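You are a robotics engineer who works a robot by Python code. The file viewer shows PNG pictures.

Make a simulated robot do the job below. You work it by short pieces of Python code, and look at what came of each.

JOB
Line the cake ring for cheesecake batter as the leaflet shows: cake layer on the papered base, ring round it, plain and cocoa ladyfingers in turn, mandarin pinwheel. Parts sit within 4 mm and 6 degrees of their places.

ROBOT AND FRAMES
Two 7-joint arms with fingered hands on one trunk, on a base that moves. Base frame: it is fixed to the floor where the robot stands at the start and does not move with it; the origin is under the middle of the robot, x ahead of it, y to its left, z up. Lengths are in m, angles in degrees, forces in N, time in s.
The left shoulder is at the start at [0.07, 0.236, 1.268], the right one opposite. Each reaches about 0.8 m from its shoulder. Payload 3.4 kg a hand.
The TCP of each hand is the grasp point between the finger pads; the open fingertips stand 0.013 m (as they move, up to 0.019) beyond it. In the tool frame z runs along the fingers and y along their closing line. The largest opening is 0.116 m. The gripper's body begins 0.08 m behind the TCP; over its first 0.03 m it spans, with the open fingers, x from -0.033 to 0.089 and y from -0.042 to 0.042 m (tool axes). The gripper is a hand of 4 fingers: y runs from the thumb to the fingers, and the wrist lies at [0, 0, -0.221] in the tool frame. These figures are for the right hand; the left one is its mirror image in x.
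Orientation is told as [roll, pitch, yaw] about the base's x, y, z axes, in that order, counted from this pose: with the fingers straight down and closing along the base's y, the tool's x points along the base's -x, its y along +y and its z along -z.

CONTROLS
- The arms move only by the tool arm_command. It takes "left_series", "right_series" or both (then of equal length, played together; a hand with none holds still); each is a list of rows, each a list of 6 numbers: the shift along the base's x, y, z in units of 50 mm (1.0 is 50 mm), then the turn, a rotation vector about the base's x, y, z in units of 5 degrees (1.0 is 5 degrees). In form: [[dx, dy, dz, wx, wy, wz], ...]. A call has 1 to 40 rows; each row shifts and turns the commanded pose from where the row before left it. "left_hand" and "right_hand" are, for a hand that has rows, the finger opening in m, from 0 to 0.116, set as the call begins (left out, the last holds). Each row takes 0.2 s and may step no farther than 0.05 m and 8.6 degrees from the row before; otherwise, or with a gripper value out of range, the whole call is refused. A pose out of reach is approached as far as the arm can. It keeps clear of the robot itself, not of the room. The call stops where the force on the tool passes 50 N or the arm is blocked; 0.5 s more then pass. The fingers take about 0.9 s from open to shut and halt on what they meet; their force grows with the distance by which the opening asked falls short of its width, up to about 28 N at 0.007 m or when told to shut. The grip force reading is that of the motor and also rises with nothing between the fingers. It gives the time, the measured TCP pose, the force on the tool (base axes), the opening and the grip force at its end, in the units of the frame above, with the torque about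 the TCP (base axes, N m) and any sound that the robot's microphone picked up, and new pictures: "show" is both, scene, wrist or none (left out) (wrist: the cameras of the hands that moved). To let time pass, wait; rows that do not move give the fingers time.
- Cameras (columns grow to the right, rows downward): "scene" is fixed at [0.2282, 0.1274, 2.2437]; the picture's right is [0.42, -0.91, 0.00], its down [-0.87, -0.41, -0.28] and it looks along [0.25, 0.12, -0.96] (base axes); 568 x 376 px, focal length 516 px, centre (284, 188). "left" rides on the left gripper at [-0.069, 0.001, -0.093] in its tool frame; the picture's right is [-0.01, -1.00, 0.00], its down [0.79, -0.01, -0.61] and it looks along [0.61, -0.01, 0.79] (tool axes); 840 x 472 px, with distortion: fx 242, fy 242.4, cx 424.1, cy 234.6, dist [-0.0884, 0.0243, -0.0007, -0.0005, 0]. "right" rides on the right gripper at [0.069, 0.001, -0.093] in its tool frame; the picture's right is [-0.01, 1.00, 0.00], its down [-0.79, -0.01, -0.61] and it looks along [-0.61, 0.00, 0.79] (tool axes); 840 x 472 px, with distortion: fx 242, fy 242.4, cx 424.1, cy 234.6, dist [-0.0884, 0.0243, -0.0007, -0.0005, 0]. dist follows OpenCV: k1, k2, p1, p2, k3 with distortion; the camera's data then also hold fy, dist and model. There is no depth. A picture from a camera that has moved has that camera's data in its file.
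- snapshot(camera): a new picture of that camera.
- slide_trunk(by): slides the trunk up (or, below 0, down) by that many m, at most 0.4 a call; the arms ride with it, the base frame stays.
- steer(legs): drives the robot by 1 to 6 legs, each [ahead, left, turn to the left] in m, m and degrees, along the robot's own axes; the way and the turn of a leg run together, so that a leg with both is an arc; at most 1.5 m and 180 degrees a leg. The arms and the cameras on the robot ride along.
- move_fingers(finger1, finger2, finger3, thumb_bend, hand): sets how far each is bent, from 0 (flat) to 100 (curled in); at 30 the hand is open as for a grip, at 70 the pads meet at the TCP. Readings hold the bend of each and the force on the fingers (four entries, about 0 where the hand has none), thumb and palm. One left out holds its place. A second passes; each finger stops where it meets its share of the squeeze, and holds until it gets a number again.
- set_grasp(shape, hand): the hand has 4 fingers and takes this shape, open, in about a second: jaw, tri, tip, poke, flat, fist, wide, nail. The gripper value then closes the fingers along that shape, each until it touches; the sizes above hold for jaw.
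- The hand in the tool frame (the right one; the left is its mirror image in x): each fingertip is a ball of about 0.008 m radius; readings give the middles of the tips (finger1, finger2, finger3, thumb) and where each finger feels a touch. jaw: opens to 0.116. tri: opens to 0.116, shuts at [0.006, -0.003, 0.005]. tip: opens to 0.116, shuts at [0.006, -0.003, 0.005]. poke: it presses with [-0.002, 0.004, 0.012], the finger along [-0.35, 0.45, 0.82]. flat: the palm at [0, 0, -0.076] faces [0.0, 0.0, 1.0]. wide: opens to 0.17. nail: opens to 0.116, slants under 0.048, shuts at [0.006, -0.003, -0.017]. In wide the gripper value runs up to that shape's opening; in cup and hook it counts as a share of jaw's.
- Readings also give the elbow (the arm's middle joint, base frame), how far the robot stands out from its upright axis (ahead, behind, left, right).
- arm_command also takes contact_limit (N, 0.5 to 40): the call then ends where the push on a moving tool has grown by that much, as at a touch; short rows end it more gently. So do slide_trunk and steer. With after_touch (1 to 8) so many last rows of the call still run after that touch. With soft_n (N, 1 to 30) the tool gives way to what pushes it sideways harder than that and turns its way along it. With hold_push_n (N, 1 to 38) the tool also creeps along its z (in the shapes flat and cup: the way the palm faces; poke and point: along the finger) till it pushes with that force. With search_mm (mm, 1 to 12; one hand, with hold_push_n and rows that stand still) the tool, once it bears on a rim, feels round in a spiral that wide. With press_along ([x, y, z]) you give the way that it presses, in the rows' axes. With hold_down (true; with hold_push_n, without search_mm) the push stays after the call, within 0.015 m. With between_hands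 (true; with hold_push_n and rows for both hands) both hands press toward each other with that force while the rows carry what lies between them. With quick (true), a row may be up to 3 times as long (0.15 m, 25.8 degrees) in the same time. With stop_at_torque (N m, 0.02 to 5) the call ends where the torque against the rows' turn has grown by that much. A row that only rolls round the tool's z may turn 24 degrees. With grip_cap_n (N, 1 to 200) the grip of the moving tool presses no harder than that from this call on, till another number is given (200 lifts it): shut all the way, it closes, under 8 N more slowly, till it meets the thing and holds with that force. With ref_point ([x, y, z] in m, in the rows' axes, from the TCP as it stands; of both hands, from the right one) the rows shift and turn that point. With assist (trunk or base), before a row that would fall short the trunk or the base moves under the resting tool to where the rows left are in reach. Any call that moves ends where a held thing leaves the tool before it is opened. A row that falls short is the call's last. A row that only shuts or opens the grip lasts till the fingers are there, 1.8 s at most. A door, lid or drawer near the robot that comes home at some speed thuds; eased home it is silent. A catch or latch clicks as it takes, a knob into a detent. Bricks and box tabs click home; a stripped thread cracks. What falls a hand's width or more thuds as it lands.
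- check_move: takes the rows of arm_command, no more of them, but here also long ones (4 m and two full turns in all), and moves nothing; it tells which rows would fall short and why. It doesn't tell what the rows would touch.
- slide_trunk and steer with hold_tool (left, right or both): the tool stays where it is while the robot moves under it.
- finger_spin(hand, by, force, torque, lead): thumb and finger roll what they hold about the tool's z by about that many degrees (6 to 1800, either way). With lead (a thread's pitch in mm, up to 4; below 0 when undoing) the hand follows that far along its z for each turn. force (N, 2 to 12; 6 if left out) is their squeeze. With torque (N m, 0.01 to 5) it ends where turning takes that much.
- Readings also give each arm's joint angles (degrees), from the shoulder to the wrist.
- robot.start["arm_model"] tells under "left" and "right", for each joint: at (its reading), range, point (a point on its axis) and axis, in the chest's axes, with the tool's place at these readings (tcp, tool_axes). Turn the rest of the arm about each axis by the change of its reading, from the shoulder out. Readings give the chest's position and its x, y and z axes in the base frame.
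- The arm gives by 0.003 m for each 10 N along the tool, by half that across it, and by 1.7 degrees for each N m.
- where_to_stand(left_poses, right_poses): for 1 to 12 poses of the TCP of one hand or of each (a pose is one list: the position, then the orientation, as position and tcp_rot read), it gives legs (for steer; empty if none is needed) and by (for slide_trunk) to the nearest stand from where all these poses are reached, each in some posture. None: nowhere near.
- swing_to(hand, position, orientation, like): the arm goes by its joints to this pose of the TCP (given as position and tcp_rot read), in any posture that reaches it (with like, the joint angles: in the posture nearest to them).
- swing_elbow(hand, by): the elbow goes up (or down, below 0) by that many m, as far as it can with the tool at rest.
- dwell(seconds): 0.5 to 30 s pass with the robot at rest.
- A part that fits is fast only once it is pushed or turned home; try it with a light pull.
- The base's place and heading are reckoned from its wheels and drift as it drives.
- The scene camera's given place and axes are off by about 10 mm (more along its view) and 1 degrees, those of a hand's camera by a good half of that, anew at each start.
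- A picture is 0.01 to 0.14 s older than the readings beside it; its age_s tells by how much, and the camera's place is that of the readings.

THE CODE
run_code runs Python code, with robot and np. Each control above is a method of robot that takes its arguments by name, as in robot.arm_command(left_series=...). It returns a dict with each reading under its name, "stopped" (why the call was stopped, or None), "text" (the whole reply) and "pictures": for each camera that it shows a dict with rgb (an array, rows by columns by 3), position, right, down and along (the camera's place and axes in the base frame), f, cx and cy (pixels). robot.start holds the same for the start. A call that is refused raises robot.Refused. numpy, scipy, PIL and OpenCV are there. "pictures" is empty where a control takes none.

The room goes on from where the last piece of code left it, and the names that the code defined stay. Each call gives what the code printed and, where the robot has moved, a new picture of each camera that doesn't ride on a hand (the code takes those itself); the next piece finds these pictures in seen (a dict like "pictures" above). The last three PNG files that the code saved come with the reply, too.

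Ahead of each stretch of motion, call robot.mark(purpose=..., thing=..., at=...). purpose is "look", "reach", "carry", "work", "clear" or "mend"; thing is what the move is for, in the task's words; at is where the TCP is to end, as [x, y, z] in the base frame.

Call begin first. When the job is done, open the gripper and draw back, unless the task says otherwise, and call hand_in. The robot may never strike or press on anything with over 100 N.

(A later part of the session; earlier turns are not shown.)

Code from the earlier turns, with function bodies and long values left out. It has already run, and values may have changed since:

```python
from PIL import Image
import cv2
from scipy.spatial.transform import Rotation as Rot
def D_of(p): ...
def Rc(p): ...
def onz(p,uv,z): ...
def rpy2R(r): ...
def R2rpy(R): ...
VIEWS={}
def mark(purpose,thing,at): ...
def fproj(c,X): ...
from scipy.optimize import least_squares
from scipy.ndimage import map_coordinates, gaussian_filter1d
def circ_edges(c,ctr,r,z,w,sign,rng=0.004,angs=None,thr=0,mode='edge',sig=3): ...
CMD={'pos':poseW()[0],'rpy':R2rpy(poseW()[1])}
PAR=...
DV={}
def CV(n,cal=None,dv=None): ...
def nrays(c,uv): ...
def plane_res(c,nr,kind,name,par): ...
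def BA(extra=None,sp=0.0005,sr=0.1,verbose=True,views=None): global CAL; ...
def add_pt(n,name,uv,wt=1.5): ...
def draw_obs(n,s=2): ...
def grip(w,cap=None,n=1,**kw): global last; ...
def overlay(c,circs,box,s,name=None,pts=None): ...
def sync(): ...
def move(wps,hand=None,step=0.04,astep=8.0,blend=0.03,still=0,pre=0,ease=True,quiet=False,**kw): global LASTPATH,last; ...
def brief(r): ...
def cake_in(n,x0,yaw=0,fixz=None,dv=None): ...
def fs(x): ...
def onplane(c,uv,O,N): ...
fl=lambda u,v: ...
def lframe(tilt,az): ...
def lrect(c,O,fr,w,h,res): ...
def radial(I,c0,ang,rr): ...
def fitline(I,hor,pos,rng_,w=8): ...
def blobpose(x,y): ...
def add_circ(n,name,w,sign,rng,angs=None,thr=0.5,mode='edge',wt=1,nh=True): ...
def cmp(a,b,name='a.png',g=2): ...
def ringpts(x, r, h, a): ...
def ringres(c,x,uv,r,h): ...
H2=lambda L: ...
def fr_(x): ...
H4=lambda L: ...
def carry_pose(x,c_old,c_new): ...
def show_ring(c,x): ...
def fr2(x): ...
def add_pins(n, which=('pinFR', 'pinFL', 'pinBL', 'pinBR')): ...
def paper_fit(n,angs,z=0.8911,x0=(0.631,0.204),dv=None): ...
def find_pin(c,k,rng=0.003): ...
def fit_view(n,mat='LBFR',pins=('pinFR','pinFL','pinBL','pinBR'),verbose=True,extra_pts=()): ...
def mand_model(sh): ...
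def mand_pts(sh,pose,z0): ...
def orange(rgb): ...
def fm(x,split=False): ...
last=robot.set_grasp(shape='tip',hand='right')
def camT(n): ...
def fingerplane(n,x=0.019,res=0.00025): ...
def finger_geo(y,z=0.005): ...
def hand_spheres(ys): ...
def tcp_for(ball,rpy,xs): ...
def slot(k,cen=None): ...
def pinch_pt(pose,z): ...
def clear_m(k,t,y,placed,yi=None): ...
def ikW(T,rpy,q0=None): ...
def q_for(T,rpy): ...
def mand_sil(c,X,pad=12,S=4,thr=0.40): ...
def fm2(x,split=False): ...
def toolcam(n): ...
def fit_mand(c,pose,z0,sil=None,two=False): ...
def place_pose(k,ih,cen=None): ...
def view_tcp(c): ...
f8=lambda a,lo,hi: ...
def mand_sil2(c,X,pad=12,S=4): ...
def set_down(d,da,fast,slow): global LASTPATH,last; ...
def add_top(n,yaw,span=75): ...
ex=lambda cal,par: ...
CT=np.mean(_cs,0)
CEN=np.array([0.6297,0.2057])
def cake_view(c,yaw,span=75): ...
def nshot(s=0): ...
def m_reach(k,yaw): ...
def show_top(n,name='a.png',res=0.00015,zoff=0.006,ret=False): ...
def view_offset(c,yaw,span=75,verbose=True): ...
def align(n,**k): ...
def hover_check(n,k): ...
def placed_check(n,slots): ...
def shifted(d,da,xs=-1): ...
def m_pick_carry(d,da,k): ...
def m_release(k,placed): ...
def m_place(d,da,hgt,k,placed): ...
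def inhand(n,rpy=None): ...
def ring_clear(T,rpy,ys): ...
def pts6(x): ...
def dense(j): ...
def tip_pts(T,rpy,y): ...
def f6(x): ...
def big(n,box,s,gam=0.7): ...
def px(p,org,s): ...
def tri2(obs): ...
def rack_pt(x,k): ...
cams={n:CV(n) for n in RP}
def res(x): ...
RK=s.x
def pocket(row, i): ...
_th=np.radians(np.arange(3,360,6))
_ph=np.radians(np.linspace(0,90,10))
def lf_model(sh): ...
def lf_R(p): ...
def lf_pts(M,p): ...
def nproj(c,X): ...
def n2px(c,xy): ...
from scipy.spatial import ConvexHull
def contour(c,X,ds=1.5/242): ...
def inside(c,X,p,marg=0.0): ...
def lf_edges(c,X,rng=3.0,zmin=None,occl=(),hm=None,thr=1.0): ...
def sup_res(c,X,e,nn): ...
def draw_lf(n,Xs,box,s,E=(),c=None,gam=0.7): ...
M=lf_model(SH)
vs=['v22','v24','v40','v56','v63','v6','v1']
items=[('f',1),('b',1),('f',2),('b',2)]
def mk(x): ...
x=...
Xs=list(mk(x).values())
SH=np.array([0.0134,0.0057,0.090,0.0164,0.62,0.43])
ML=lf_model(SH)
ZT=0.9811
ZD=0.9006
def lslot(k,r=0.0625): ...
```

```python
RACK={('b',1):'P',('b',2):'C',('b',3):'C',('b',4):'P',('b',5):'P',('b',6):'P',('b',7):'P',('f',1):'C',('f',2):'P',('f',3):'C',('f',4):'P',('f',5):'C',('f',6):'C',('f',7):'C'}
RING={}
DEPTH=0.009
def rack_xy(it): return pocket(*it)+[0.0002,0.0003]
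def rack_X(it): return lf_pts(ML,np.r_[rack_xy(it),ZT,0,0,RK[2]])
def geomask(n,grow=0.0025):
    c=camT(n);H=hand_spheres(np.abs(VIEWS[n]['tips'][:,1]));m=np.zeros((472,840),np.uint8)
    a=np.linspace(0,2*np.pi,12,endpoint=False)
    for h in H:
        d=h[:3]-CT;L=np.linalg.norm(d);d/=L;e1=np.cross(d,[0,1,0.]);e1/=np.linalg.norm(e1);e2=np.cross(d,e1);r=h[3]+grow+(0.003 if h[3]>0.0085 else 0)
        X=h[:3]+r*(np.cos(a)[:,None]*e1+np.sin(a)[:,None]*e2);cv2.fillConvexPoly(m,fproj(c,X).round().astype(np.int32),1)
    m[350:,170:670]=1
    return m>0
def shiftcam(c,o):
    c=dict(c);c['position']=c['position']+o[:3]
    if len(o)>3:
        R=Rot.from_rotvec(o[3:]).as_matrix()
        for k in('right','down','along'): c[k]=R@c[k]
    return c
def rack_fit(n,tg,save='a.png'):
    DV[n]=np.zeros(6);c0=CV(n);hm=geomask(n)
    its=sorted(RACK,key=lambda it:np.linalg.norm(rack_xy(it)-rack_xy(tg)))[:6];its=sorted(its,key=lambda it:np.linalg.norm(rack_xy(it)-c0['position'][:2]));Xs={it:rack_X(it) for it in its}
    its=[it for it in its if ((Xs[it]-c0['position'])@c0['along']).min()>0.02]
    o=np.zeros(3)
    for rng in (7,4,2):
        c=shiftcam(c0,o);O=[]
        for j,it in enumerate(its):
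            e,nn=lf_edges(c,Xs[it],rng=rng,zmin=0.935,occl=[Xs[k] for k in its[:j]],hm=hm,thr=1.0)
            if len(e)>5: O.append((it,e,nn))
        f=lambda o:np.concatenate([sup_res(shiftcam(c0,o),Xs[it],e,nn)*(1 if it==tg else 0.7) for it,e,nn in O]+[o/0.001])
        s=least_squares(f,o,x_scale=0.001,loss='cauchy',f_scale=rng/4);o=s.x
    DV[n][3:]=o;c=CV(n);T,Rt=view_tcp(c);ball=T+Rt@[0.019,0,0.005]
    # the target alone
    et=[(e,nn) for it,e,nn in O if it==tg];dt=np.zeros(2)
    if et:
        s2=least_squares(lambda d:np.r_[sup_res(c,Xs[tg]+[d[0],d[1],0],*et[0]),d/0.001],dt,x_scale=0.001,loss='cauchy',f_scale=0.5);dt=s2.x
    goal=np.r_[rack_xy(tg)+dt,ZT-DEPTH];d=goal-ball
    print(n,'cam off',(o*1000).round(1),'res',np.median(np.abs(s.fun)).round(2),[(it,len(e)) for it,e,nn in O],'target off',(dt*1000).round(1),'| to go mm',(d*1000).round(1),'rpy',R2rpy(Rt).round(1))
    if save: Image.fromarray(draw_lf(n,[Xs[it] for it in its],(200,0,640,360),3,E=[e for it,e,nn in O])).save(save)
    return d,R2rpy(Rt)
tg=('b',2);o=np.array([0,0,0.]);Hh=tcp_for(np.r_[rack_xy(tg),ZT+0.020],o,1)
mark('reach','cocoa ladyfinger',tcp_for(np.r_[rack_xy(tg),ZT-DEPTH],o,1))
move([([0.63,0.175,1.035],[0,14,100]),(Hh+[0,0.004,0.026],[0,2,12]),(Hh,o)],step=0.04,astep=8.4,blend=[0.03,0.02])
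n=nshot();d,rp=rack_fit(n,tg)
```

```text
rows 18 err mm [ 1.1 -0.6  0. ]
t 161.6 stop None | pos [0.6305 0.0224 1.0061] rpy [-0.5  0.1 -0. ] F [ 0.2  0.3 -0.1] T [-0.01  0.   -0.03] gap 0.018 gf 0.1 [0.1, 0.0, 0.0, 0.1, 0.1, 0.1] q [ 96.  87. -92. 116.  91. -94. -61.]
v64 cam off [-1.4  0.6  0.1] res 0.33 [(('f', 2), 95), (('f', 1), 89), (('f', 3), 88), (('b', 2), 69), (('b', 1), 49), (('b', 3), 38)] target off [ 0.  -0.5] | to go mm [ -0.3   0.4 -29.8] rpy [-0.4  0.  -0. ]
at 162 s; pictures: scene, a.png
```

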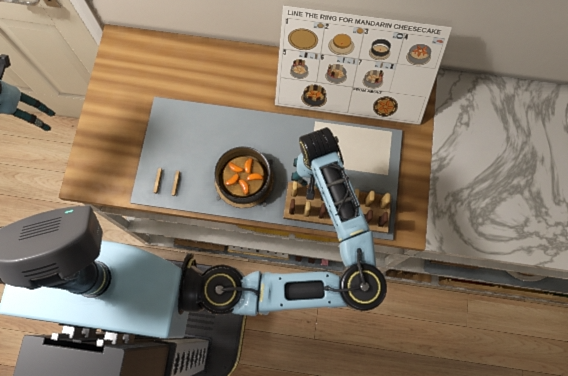

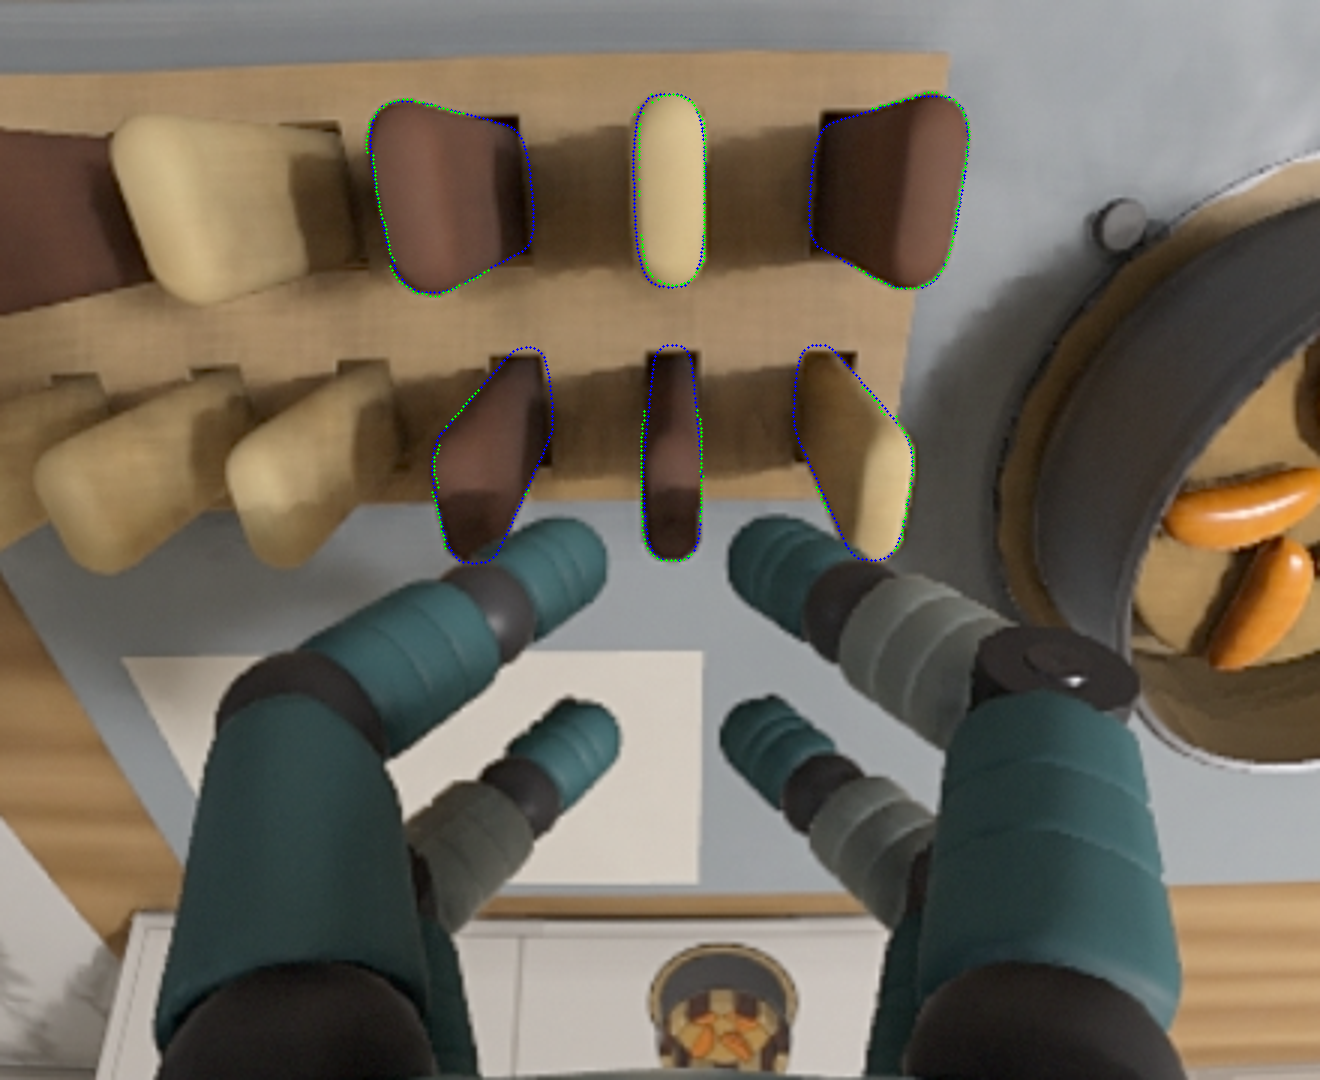

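```python
def shift2(d,drpy,pt=(0.019,0,0.005)):
    pt=np.array(pt);o=CMD['rpy']+drpy;P=CMD['pos']+rpy2R(CMD['rpy'])@pt+d;return P-rpy2R(o)@pt,o
T,o=shift2(d,np.array([0.4,0,0]))
move([(T+[0,0,0.018],o),(T,o)],step=0.012,blend=0.005)
n=nshot();d,rp=rack_fit(n,tg)
print(fproj(camT(n),np.array([[0.019,0,0.005],[0.019,0.017,0.005],[0.019,-0.017,0.005]])))
```

```text
rows 4 err mm [ 0.5 -1.2  1.1]
t 162.9 stop None | pos [0.6296 0.0222 0.9774] rpy [ 0.  -0.2 -0.1] F [ 0.4 -0.1 -1.1] T [ 0.    0.04 -0.04] gap 0.018 gf 0.1 [0.0, 0.0, 0.0, 0.1, 0.0, 0.0] q [ 92.  88. -94. 116.  89. -88. -61.]
v65 cam off [-1.2  0.8  0.5] res 0.34 [(('f', 2), 108), (('f', 3), 110), (('f', 1), 117), (('b', 2), 68), (('b', 3), 23), (('b', 1), 38)] target off [ 0.  -0.5] | to go mm [ 0.7 -0.5 -0.9] rpy [ 0.1 -0.2 -0. ]
[[422.0066 186.3575]
 [456.3734 186.0493]
 [387.6509 186.8281]]
at 163 s; pictures: scene, a.png
```

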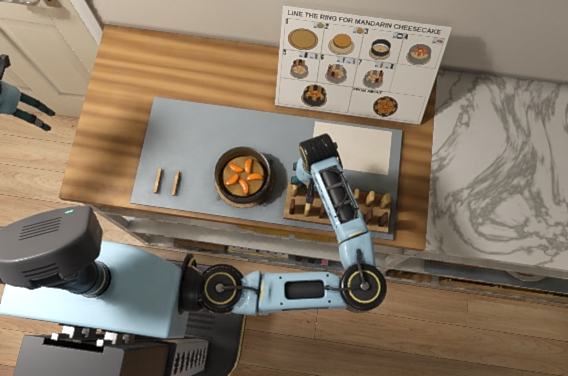

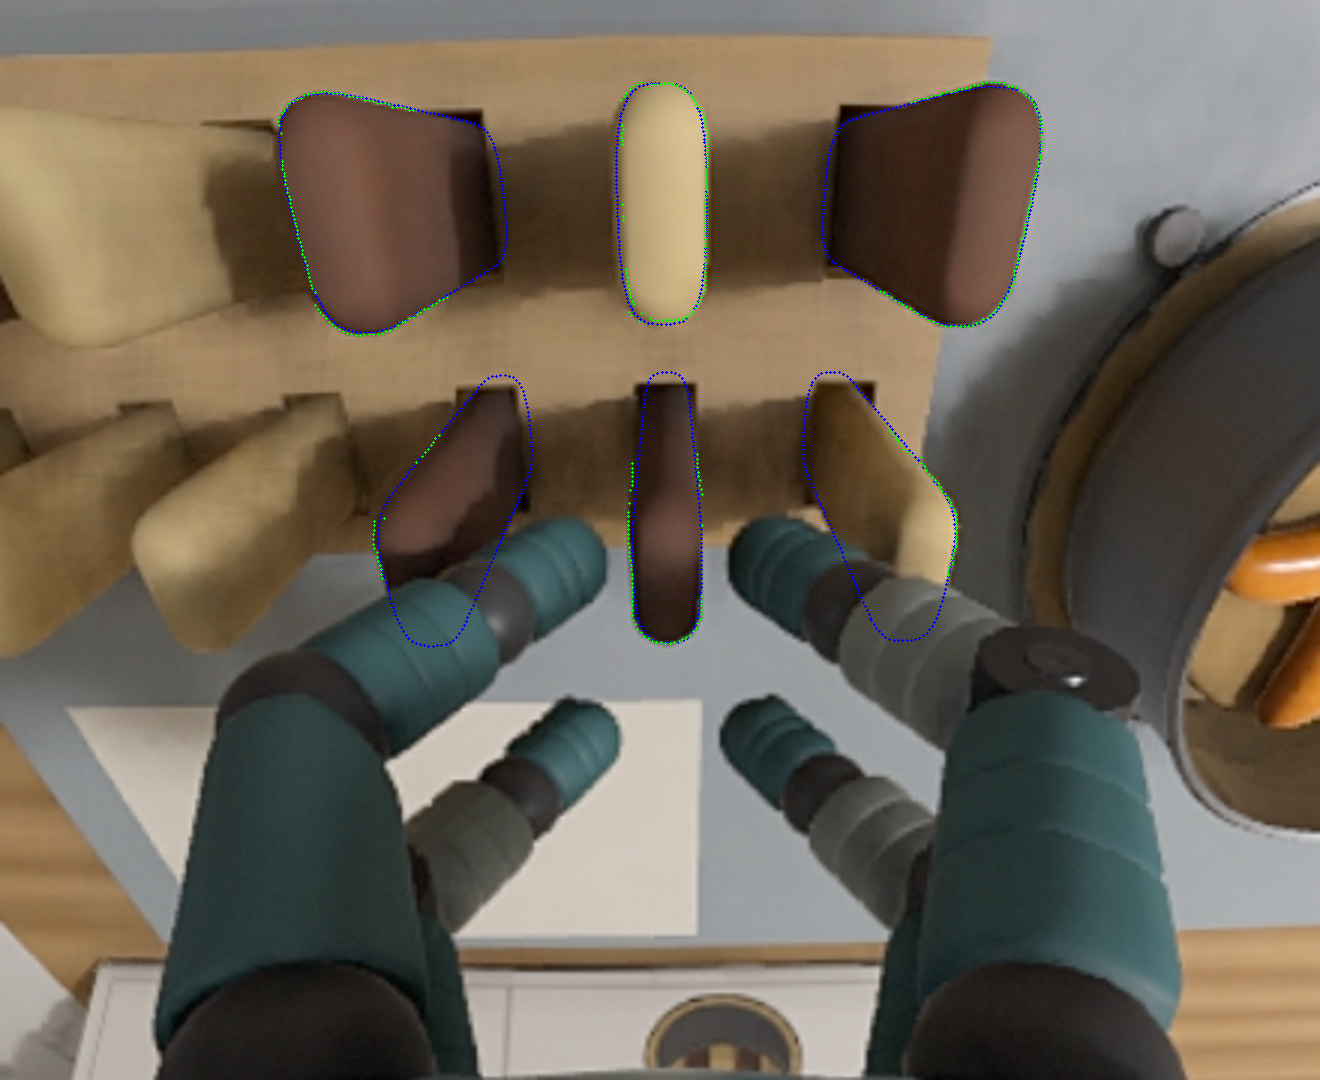

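```python
grip(0.002,cap=2.0)
R0T=rpy2R([0,0,0])   # tool axes in the yaw frame (no lean)
def ih_X(p,pit=0):
    # p: [along width, across, depth of the pinch under the top, rx, ry, rz] in the yaw frame about the near pinch point -> points in the tool frame
    Rl=rpy2R([0,pit,0]);X=(ML+[p[0],p[1],p[2]])@Rot.from_euler('xyz',p[3:6]).as_matrix().T
    return X@Rl+[0.019,0,0.005]
def ih_fit(n,p0=None,pit=0,occl=(),zcut=None,rngs=(5,3,2),sig=None,save=None,verbose=True):
    c=camT(n);hm=geomask(n,0.001);p=np.array([0,0,DEPTH,0,0,0.]) if p0 is None else np.array(p0,float);pr=p.copy()
    sig=np.array([0.001,0.001,0.001,0.03,0.03,0.05]) if sig is None else sig
    for rng in rngs:
        X=ih_X(p,pit);e,nn=lf_edges(c,X,rng=rng,occl=occl,hm=hm,thr=0.5)
        if zcut is not None and len(e): k=zcut(e);e,nn=e[k],nn[k]
        s=least_squares(lambda q:np.r_[sup_res(c,ih_X(q,pit),e,nn),(q-pr)/sig*0.7],p,x_scale=[0.001]*3+[0.02]*3,loss='cauchy',f_scale=max(rng/4,0.5));p=s.x
    r=np.abs(s.fun[:-6])
    if verbose: print(n,'in hand mm',(p[:3]*1000).round(1),'deg',np.degrees(p[3:]).round(1),'res',np.median(r).round(2),'inl',int((r<0.7).sum()),'/',len(r))
    if save: Image.fromarray(draw_lf(n,[ih_X(p,pit)],(330,70,510,260),6,E=[e],c=c)).save(save)
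    return p
n=nshot();IH=ih_fit(n,save='a.png')
```

```text
t 164.2 stop None | pos [0.6296 0.0219 0.9771] rpy [ 0.  -0.2 -0.1] F [-0.9 -0.3  1. ] T [-0.02 -0.   -0.02] gap 0.0031 gf 2.0 [2.3, 0.0, 0.1, 0.1, 2.3, 0.1] q [ 92.  88. -94. 116.  89. -88. -61.]
    right_touch: [[0.0189, 0.0084, 0.0053], -, -, [0.0181, -0.0043, 0.0044]]
tips [[0.0192, 0.0144, 0.0053], [-0.0192, 0.0069, 0.0036], [-0.0194, -0.0069, 0.0041], [0.0179, -0.0107, 0.0051]]
v66 in hand mm [-6.2  2.1 21.9] deg [ 0.5 -5.6  4. ] res 0.39 inl 55 / 78
at 164 s; pictures: scene, a.png
```

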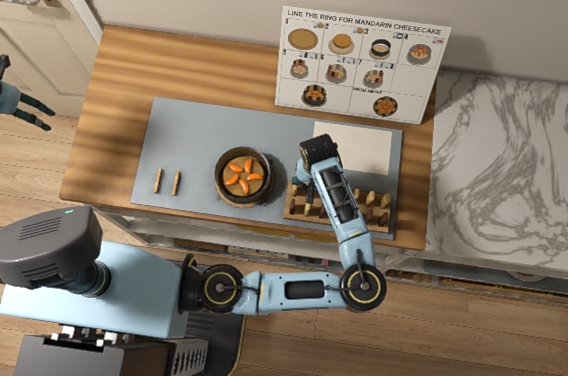

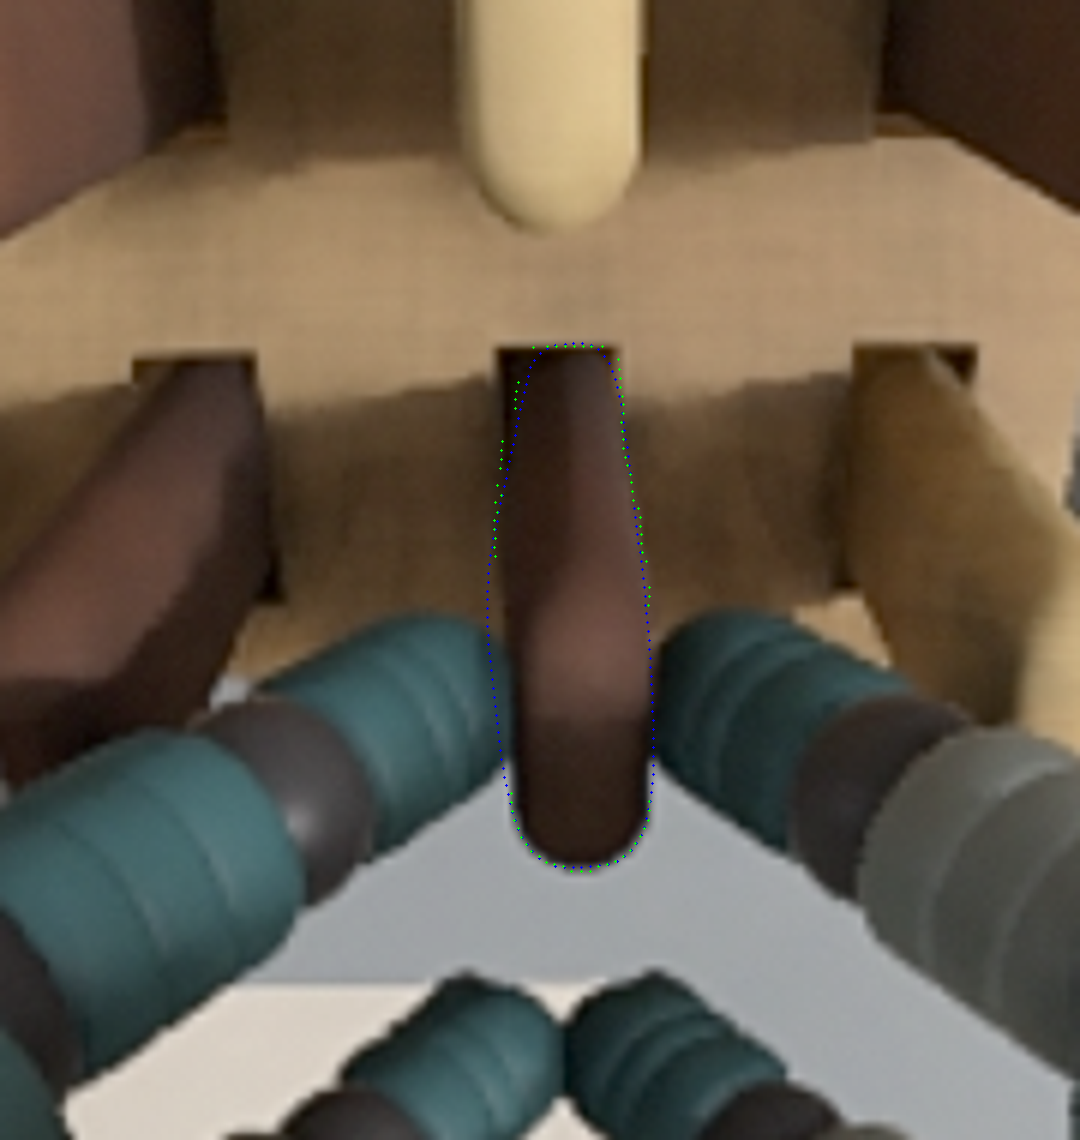

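```python
mark('carry','cocoa ladyfinger',tcp_for(np.r_[lslot(3),ZD+0.081],[0,0,-12.9],1))
p0=CMD['pos'].copy();o=CMD['rpy'].copy()
move([(p0+[0,0,0.105],o)],step=0.025)
print(last['right_fingertips'])
n=nshot();sg=np.array([0.0004,0.002,0.0004,0.04,0.04,0.05]);IH=ih_fit(n,p0=[-0.0005,0.0015,0.0085,0,0,0],sig=sg,save='a.png')
big(n,(200,0,640,360),3).save('b.png')
```

```text
rows 6 err mm [-0.6 -0.6  1.8]
t 165.9 stop None | pos [0.6285 0.0227 1.0831] rpy [-0.  -0.3 -0.1] F [-0.6  0.7 -0.8] T [-0.03  0.04 -0.02] gap 0.0032 gf 2.2 [2.3, 0.0, 0.0, 0.0, 2.2, 0.1] q [ 100.   85.  -82.  113.   98. -105.  -60.]
    right_touch: [[0.0192, 0.008, 0.0049], -, -, [0.0181, -0.004, 0.0051]]
[[0.0192, 0.0144, 0.0053], [-0.0192, 0.0069, 0.0036], [-0.0194, -0.0069, 0.0041], [0.0179, -0.0107, 0.0051]]
v67 in hand mm [-0.6  1.9 10.7] deg [-1.5 -0.9 -0.4] res 0.32 inl 79 / 89
at 166 s; pictures: scene, a.png, b.png
```

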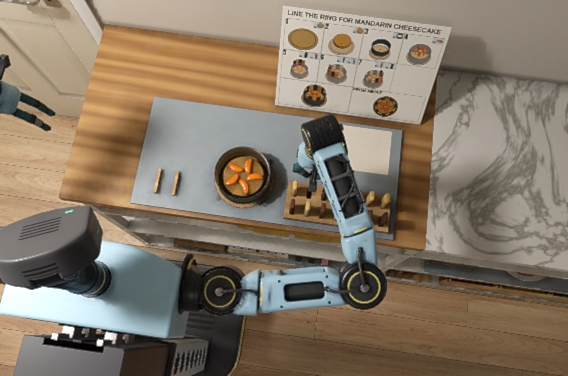

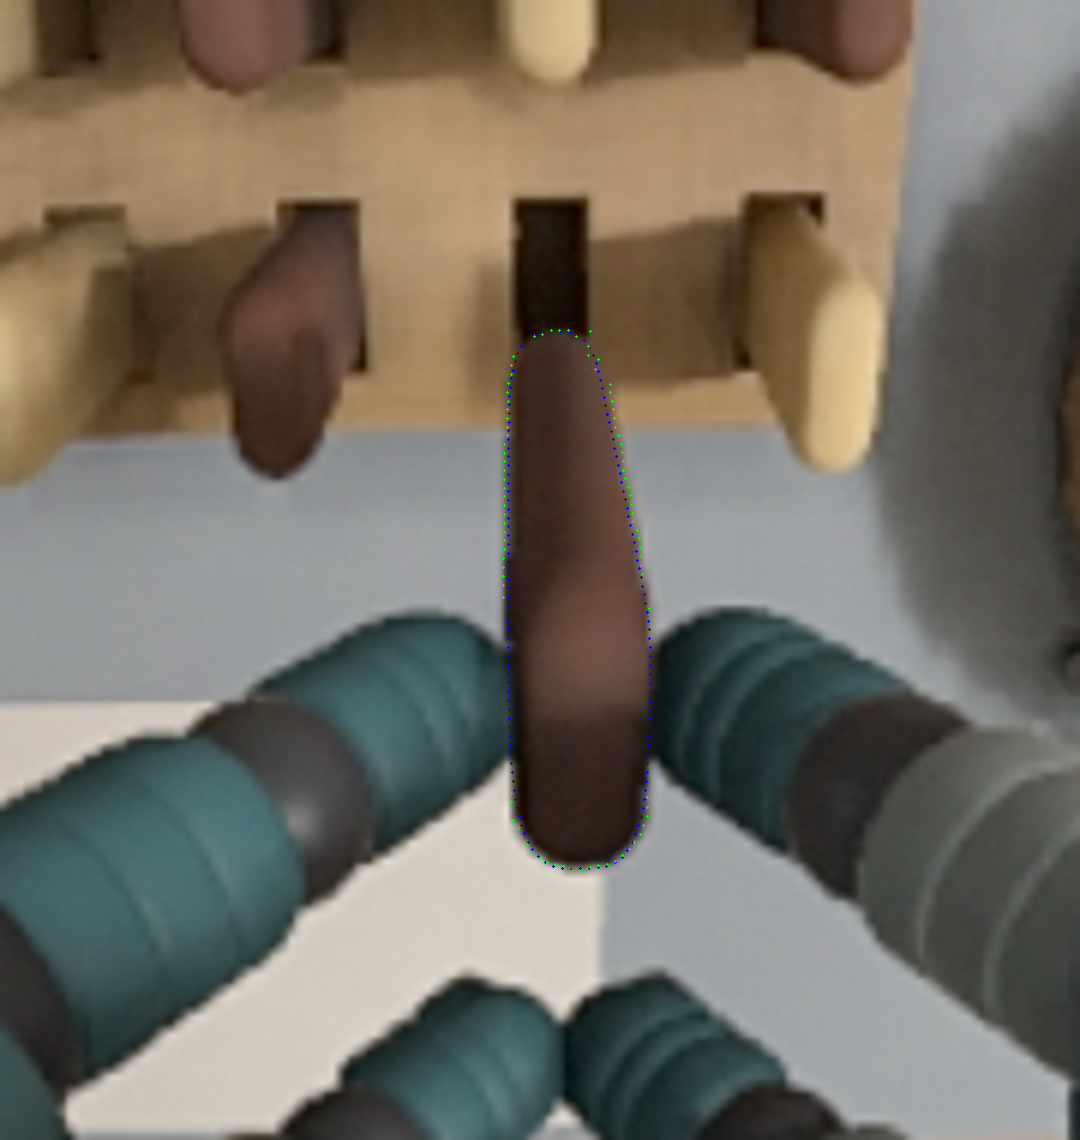

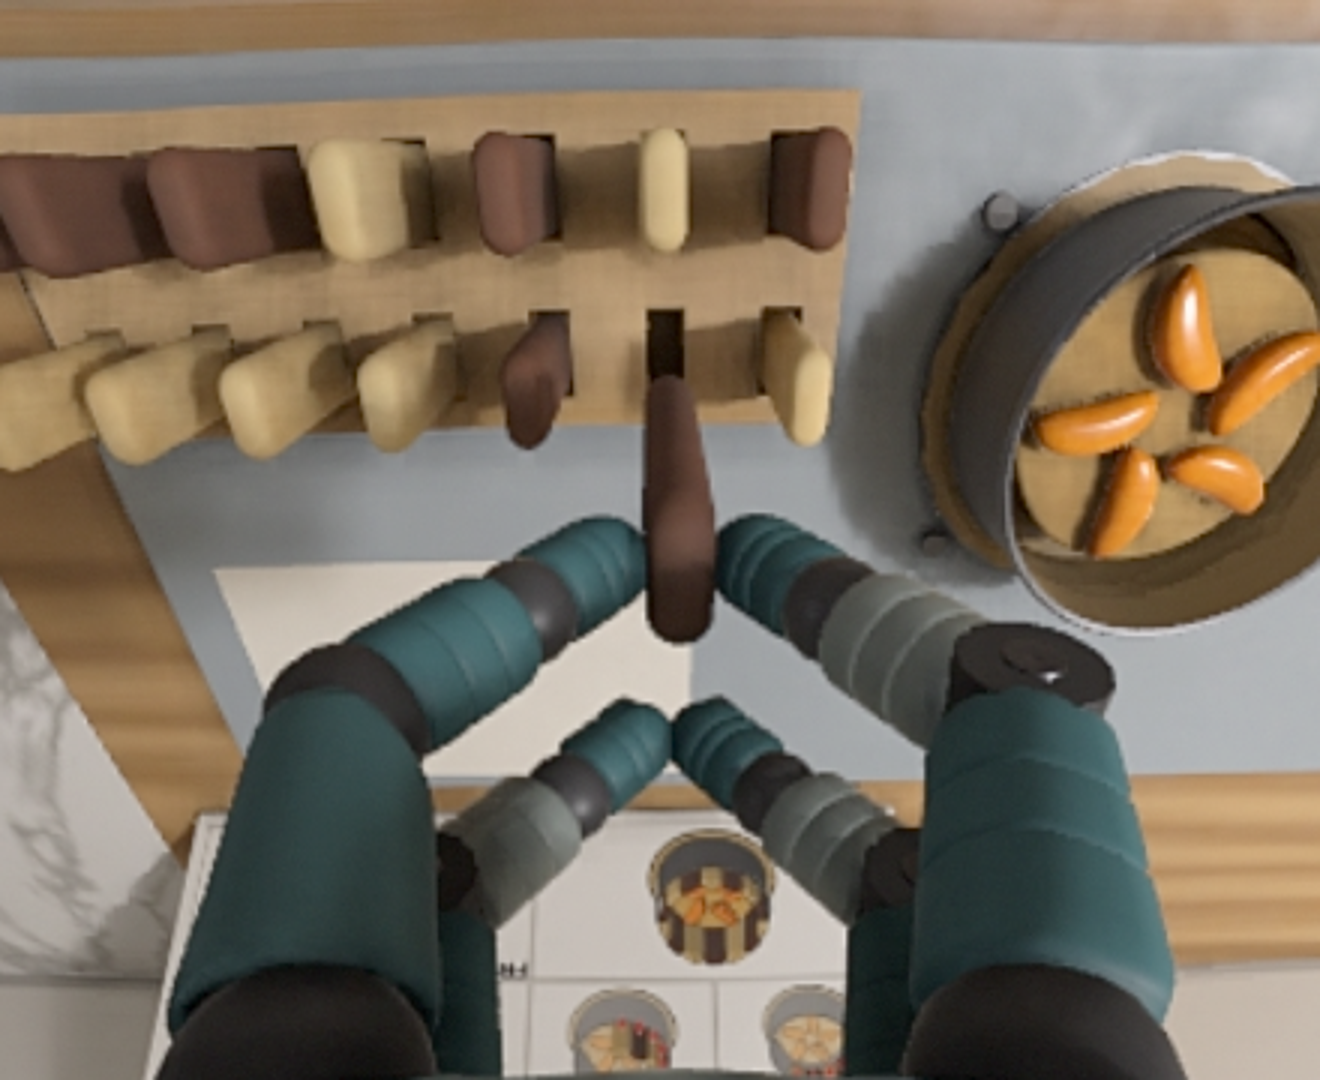

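```python
c=camT(n);hm=geomask(n,0.001)
e,nn=lf_edges(c,ih_X(IH),rng=2,hm=hm,thr=0.5)
def fH(q,fixH=None):
    global ML
    M0=ML;ML=lf_model(np.r_[SH[:2],q[6] if fixH is None else fixH,SH[3:]])
    r=sup_res(c,ih_X(q[:6]),e,nn)+q[7];ML=M0
    return np.r_[r,(q[:6]-[0.0007,0.0019,0.0081,0,np.radians(0.2),0])/[0.0003,0.002,0.0003,0.04,0.003 if fixH is None else 0.04,0.05],(q[6]-0.09)/0.01]
for fx in (None,0.09):
    s=least_squares(fH,np.r_[IH,0.09,0],args=(fx,),x_scale=[0.001]*3+[0.02]*3+[0.001,0.3],loss='cauchy',f_scale=0.5)
    print((s.x[:3]*1000).round(1),np.degrees(s.x[3:6]).round(2),s.x[6:].round(4),np.median(np.abs(s.fun)).round(2))
# the pocket floor: look into the empty pocket
big(n,(395,90,450,140),18,0.45).save('a.png')
```

```text
[0.7 1.9 8.1] [-1.26  0.19  0.23] [0.0845 0.7568] 0.18
[0.5 2.  8.1] [-1.27 -1.02 -0.17] [0.09   0.9036] 0.17
at 166 s; pictures: a.png
```

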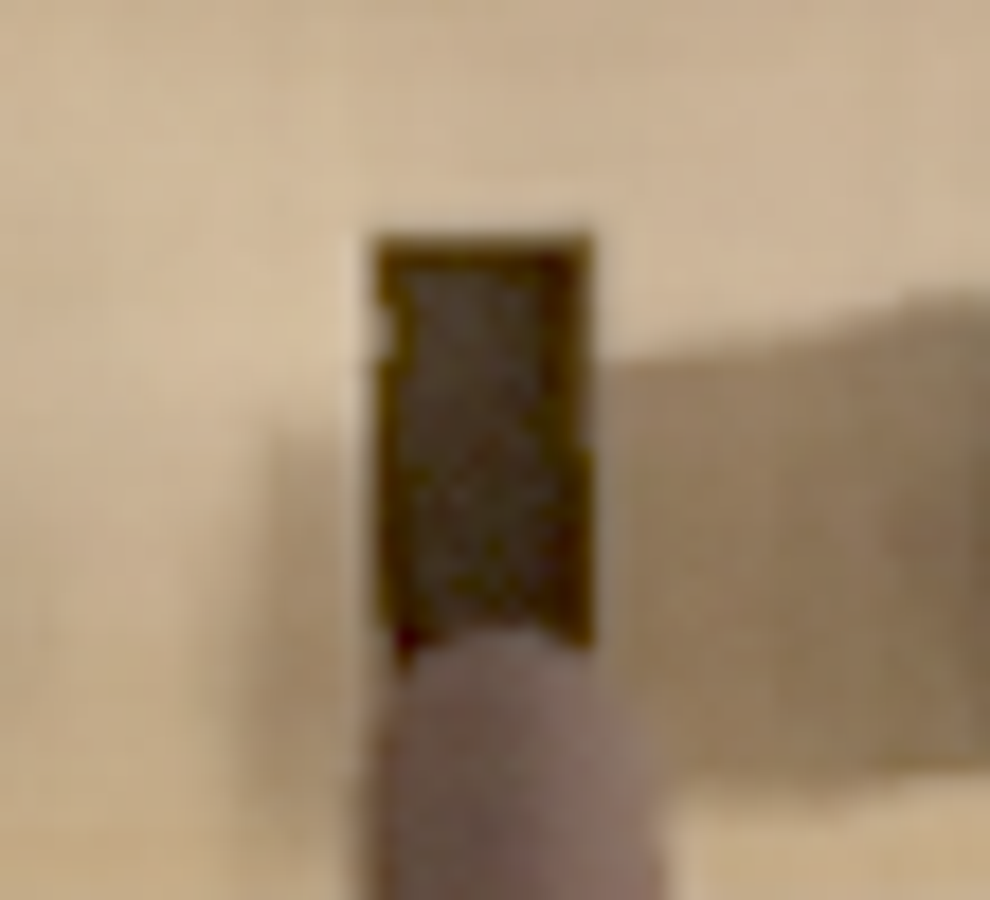

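```python
SH=np.array([0.0135,0.0059,0.090,0.0164,0.62,0.43]);ML=lf_model(SH);HL=0.090
IH=np.array([0.0006,0.0019,0.0083,np.radians(-1.3),np.radians(-0.5),0])
BP=np.array([0.019,0,0.005])
def tcp_of(top,Rb,p,pit=0):
    Rl=rpy2R([0,pit,0]);Rp=Rot.from_euler('xyz',p[3:6]).as_matrix();Rt=Rb@Rp.T@Rl
    return top-Rt@(Rl.T@Rp@p[:3]+BP),Rt
def lf_of(T,Rt,p,pit=0):
    Rl=rpy2R([0,pit,0]);Rp=Rot.from_euler('xyz',p[3:6]).as_matrix()
    return T+Rt@(Rl.T@Rp@p[:3]+BP),Rt@Rl.T@Rp
YAWS={k:(360/14*k-90 if k<=3 else (360/14*k+90+199)%360-199) for k in range(14)}
def slot_pose(k,zb,r=0.0625,dt=0.0,lean=0.0):
    # bottom at radius r, shifted dt along the CCW tangent, top leaning outward by lean degrees
    ph=np.radians(360/14*k);er=np.array([np.cos(ph),np.sin(ph),0]);et=np.array([-np.sin(ph),np.cos(ph),0])
    Rb=Rot.from_rotvec(et*np.radians(lean)).as_matrix()@Rot.from_euler('z',YAWS[k],degrees=True).as_matrix()
    return np.r_[CEN,zb]+r*er+dt*et+Rb[:,2]*HL,Rb
def unwrap(rp,y): rp=np.array(rp,float);rp[2]+=360*np.round((y-rp[2])/360);return rp
k=3;top,Rb=slot_pose(k,0.966,lean=0.5);T,Rt=tcp_of(top,Rb,IH);o=unwrap(R2rpy(Rt),YAWS[k])+[0.4,0,0];print(T,o)
move([([T[0],T[1],CMD['pos'][2]],o),(T,o)],step=0.04,blend=0.03)
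n=nshot();print(last['right_fingertips'])
big(n,(240,20,600,300),4).save('b.png')
```

```text
[0.6613 0.2613 1.0525] [  1.2      0.5    -12.8502]
rows 8 err mm [-3.3  1.2  1.5]
t 168.1 stop None | pos [0.658  0.2625 1.054 ] rpy [  0.9   0.4 -13.1] F [ 0.1 -1.2 -0.7] T [-0.05 -0.02  0.  ] gap 0.0032 gf 2.8 [2.3, 0.0, 0.0, 0.1, 2.4, 0.0] q [100.  48. -88. 113. 100. -95. -10.]
    right_touch: [[0.019, 0.0083, 0.0049], -, -, [0.019, -0.0044, 0.0052]]
[[0.0192, 0.0144, 0.0053], [-0.0192, 0.0069, 0.0036], [-0.0194, -0.0069, 0.0041], [0.0179, -0.0107, 0.0051]]
at 168 s; pictures: scene, b.png
```

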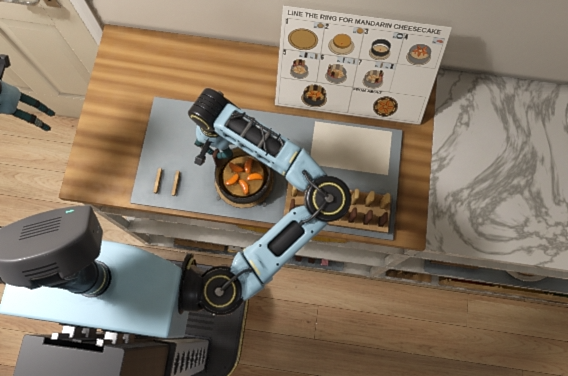

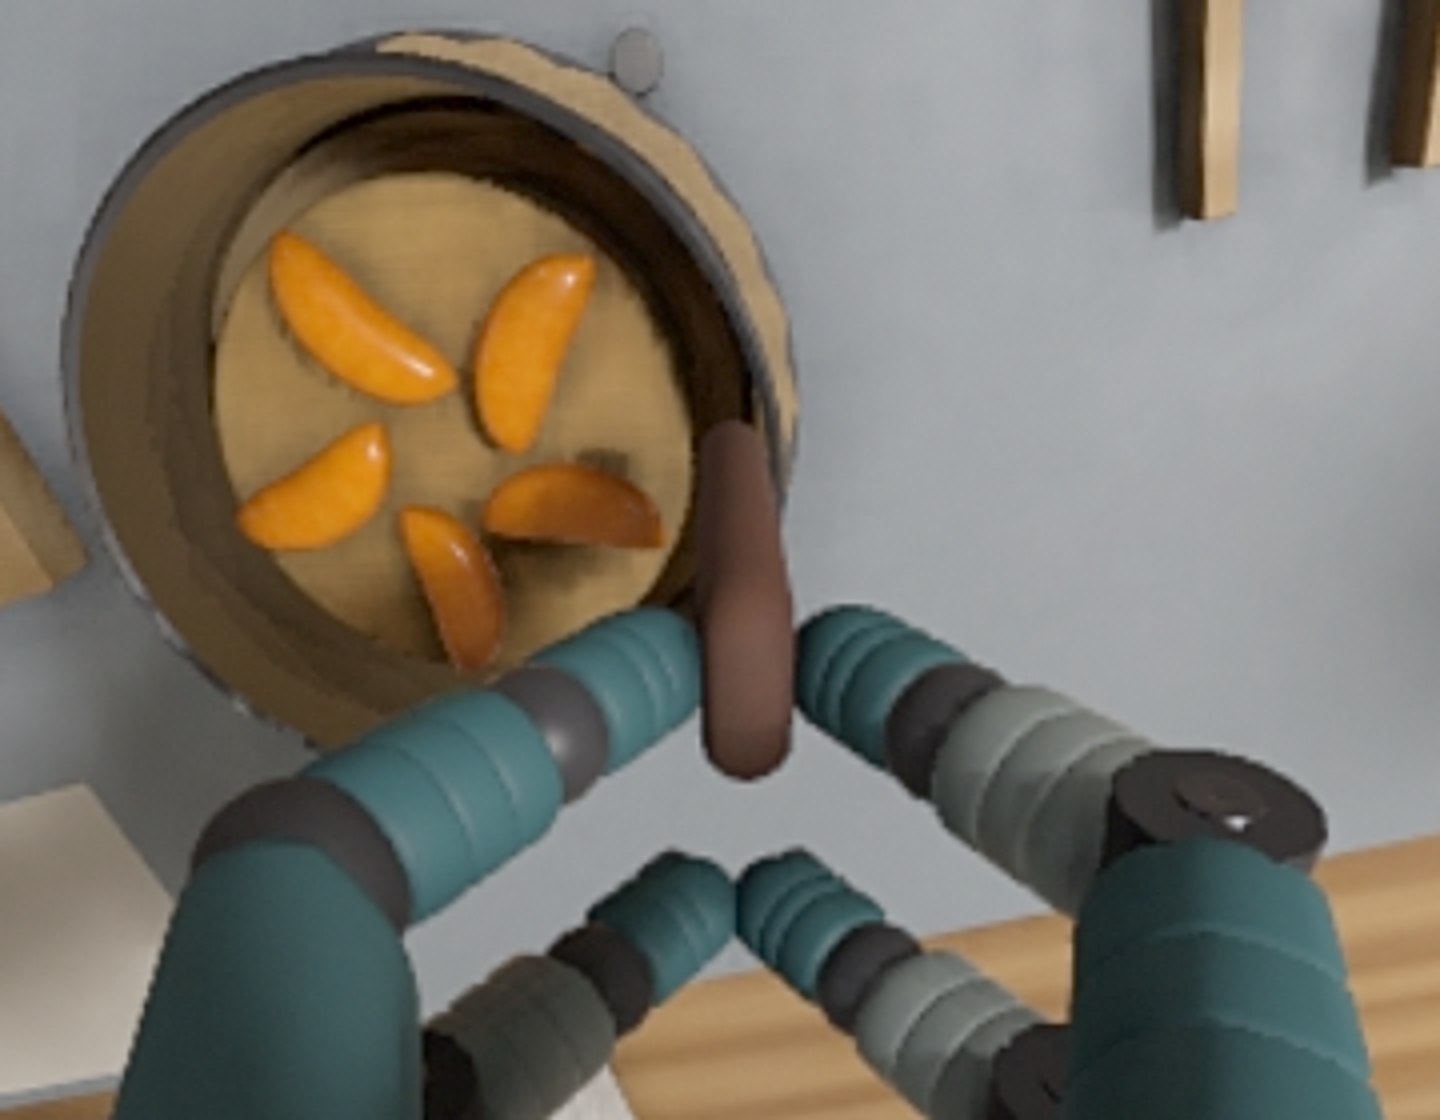

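```python
def hullmask(c,Xs,grow=3):
    m=np.zeros((472,840),np.uint8)
    for X in Xs:
        if ((X-c['position'])@c['along']).min()<0.015: continue
        p,_,_=contour(c,X,ds=4/242);p=p[np.linalg.norm(p,axis=1)<2.3]
        if len(p)>2: cv2.fillPoly(m,[n2px(c,p).round().astype(np.int32)],1)
    return cv2.dilate(m,np.ones((2*grow+1,2*grow+1),np.uint8))>0 if grow else m>0
def unmasked(uv,m):
    if not len(uv): return np.zeros((0,2))
    q=uv.round().astype(int);return uv[~m[q[:,1],q[:,0]]]
def behind_rim(c,X):
    # True where the ring's wall hides X (X inside the ring)
    t=(0.958-X[:,2])/(c['position'][2]-X[:,2]);Y=X+(c['position']-X)*t[:,None];return np.linalg.norm(Y[:,:2]-RIN[:2],axis=1)>0.0675
RIN=np.array([0.6299,0.2064,0.070,0.957])
def ring_obs(c,m,off,g):
    ck=PAR['cake2'];out={}
    uv=unmasked(circ_edges(c,ck[:2],ck[2],ck[3],[1,0,-1],-1,g,np.arange(0,360,2.5),thr=0.5),m)
    if len(uv): uv=uv[~behind_rim(c,onz(c,uv,ck[3]))]
    out['cake']=uv
    uv=unmasked(circ_edges(c,RIN[:2],RIN[2],RIN[3],[1,0,-1],-1,g,np.arange(0,360,2.5),thr=0.5),m)
    if len(uv):
        X=onz(c,uv,RIN[3]);er=X[:,:2]-RIN[:2];er/=np.linalg.norm(er,axis=1)[:,None];uv=uv[((X[:,:2]-c['position'][:2])*er).sum(1)>0.025]
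    out['rin']=uv
    return out
DV[n]=np.zeros(6);c=CV(n);m=geomask(n)|hullmask(camT(n),[ih_X(IH)])
ob=ring_obs(c,m,None,0.003)
for nm,x in (('cake',PAR['cake2']),('rin',RIN)):
    X=onz(c,ob[nm],x[3]);s=least_squares(lambda q:(np.linalg.norm(X[:,:2]-q[:2],axis=1)-q[2])*1000,x[:3],loss='cauchy',f_scale=0.25,x_scale=0.001);print(nm,len(X),((s.x-x[:3])*1000).round(2),np.median(np.abs(s.fun)).round(2))
im=np.array(big(n,(240,20,600,300),4))
for nm in ob:
    for q in (ob[nm]-[240,20]+0.5)*4-0.5: cv2.circle(im,(int(q[0]),int(q[1])),2,(0,255,0),-1)
im[cv2.resize(m[20:300,240:600].astype(np.uint8),None,fx=4,fy=4,interpolation=0)>0]//=2
Image.fromarray(im).save('a.png')
for nn_ in ('v63','v56','v45','v40','v35','v30','v67'):
    cc=CV(nn_);o2=ring_obs(cc,geomask(nn_),None,0.003);r_=[]
    for nm,x in (('cake',PAR['cake2']),('rin',RIN)):
        if len(o2[nm])<10: continue
        X=onz(cc,o2[nm],x[3]);s=least_squares(lambda q:(np.linalg.norm(X[:,:2]-q[:2],axis=1)-q[2])*1000,x[:3],loss='cauchy',f_scale=0.25,x_scale=0.001);r_.append((nm,len(X),((s.x-x[:3])*1000).round(1).tolist()))
    print(nn_,r_)
```

```text
cake 104 [ 1.87 -0.84 -0.44] 0.29
rin 50 [ 1.87  0.31 -0.46] 0.07
v63 [('cake', 85, [-0.2, -0.3, 0.2]), ('rin', 96, [-0.1, 0.1, -0.3])]
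v56 [('cake', 80, [0.3, -0.6, -0.3]), ('rin', 59, [0.4, -0.4, -0.6])]
v45 [('cake', 84, [0.3, 0.2, 0.3]), ('rin', 93, [0.2, 0.3, -0.1])]
v40 [('cake', 86, [0.1, -0.1, 0.1]), ('rin', 95, [-0.2, 0.1, -0.5])]
v35 [('cake', 86, [0.0, -0.2, 0.2]), ('rin', 97, [-0.0, 0.2, -0.4])]
v30 [('cake', 85, [-0.0, 0.1, -0.1]), ('rin', 95, [0.1, 0.3, -0.5])]
v67 [('cake', 98, [0.6, -2.1, -0.3]), ('rin', 77, [0.1, -1.0, -1.5])]
at 168 s; pictures: a.png
```

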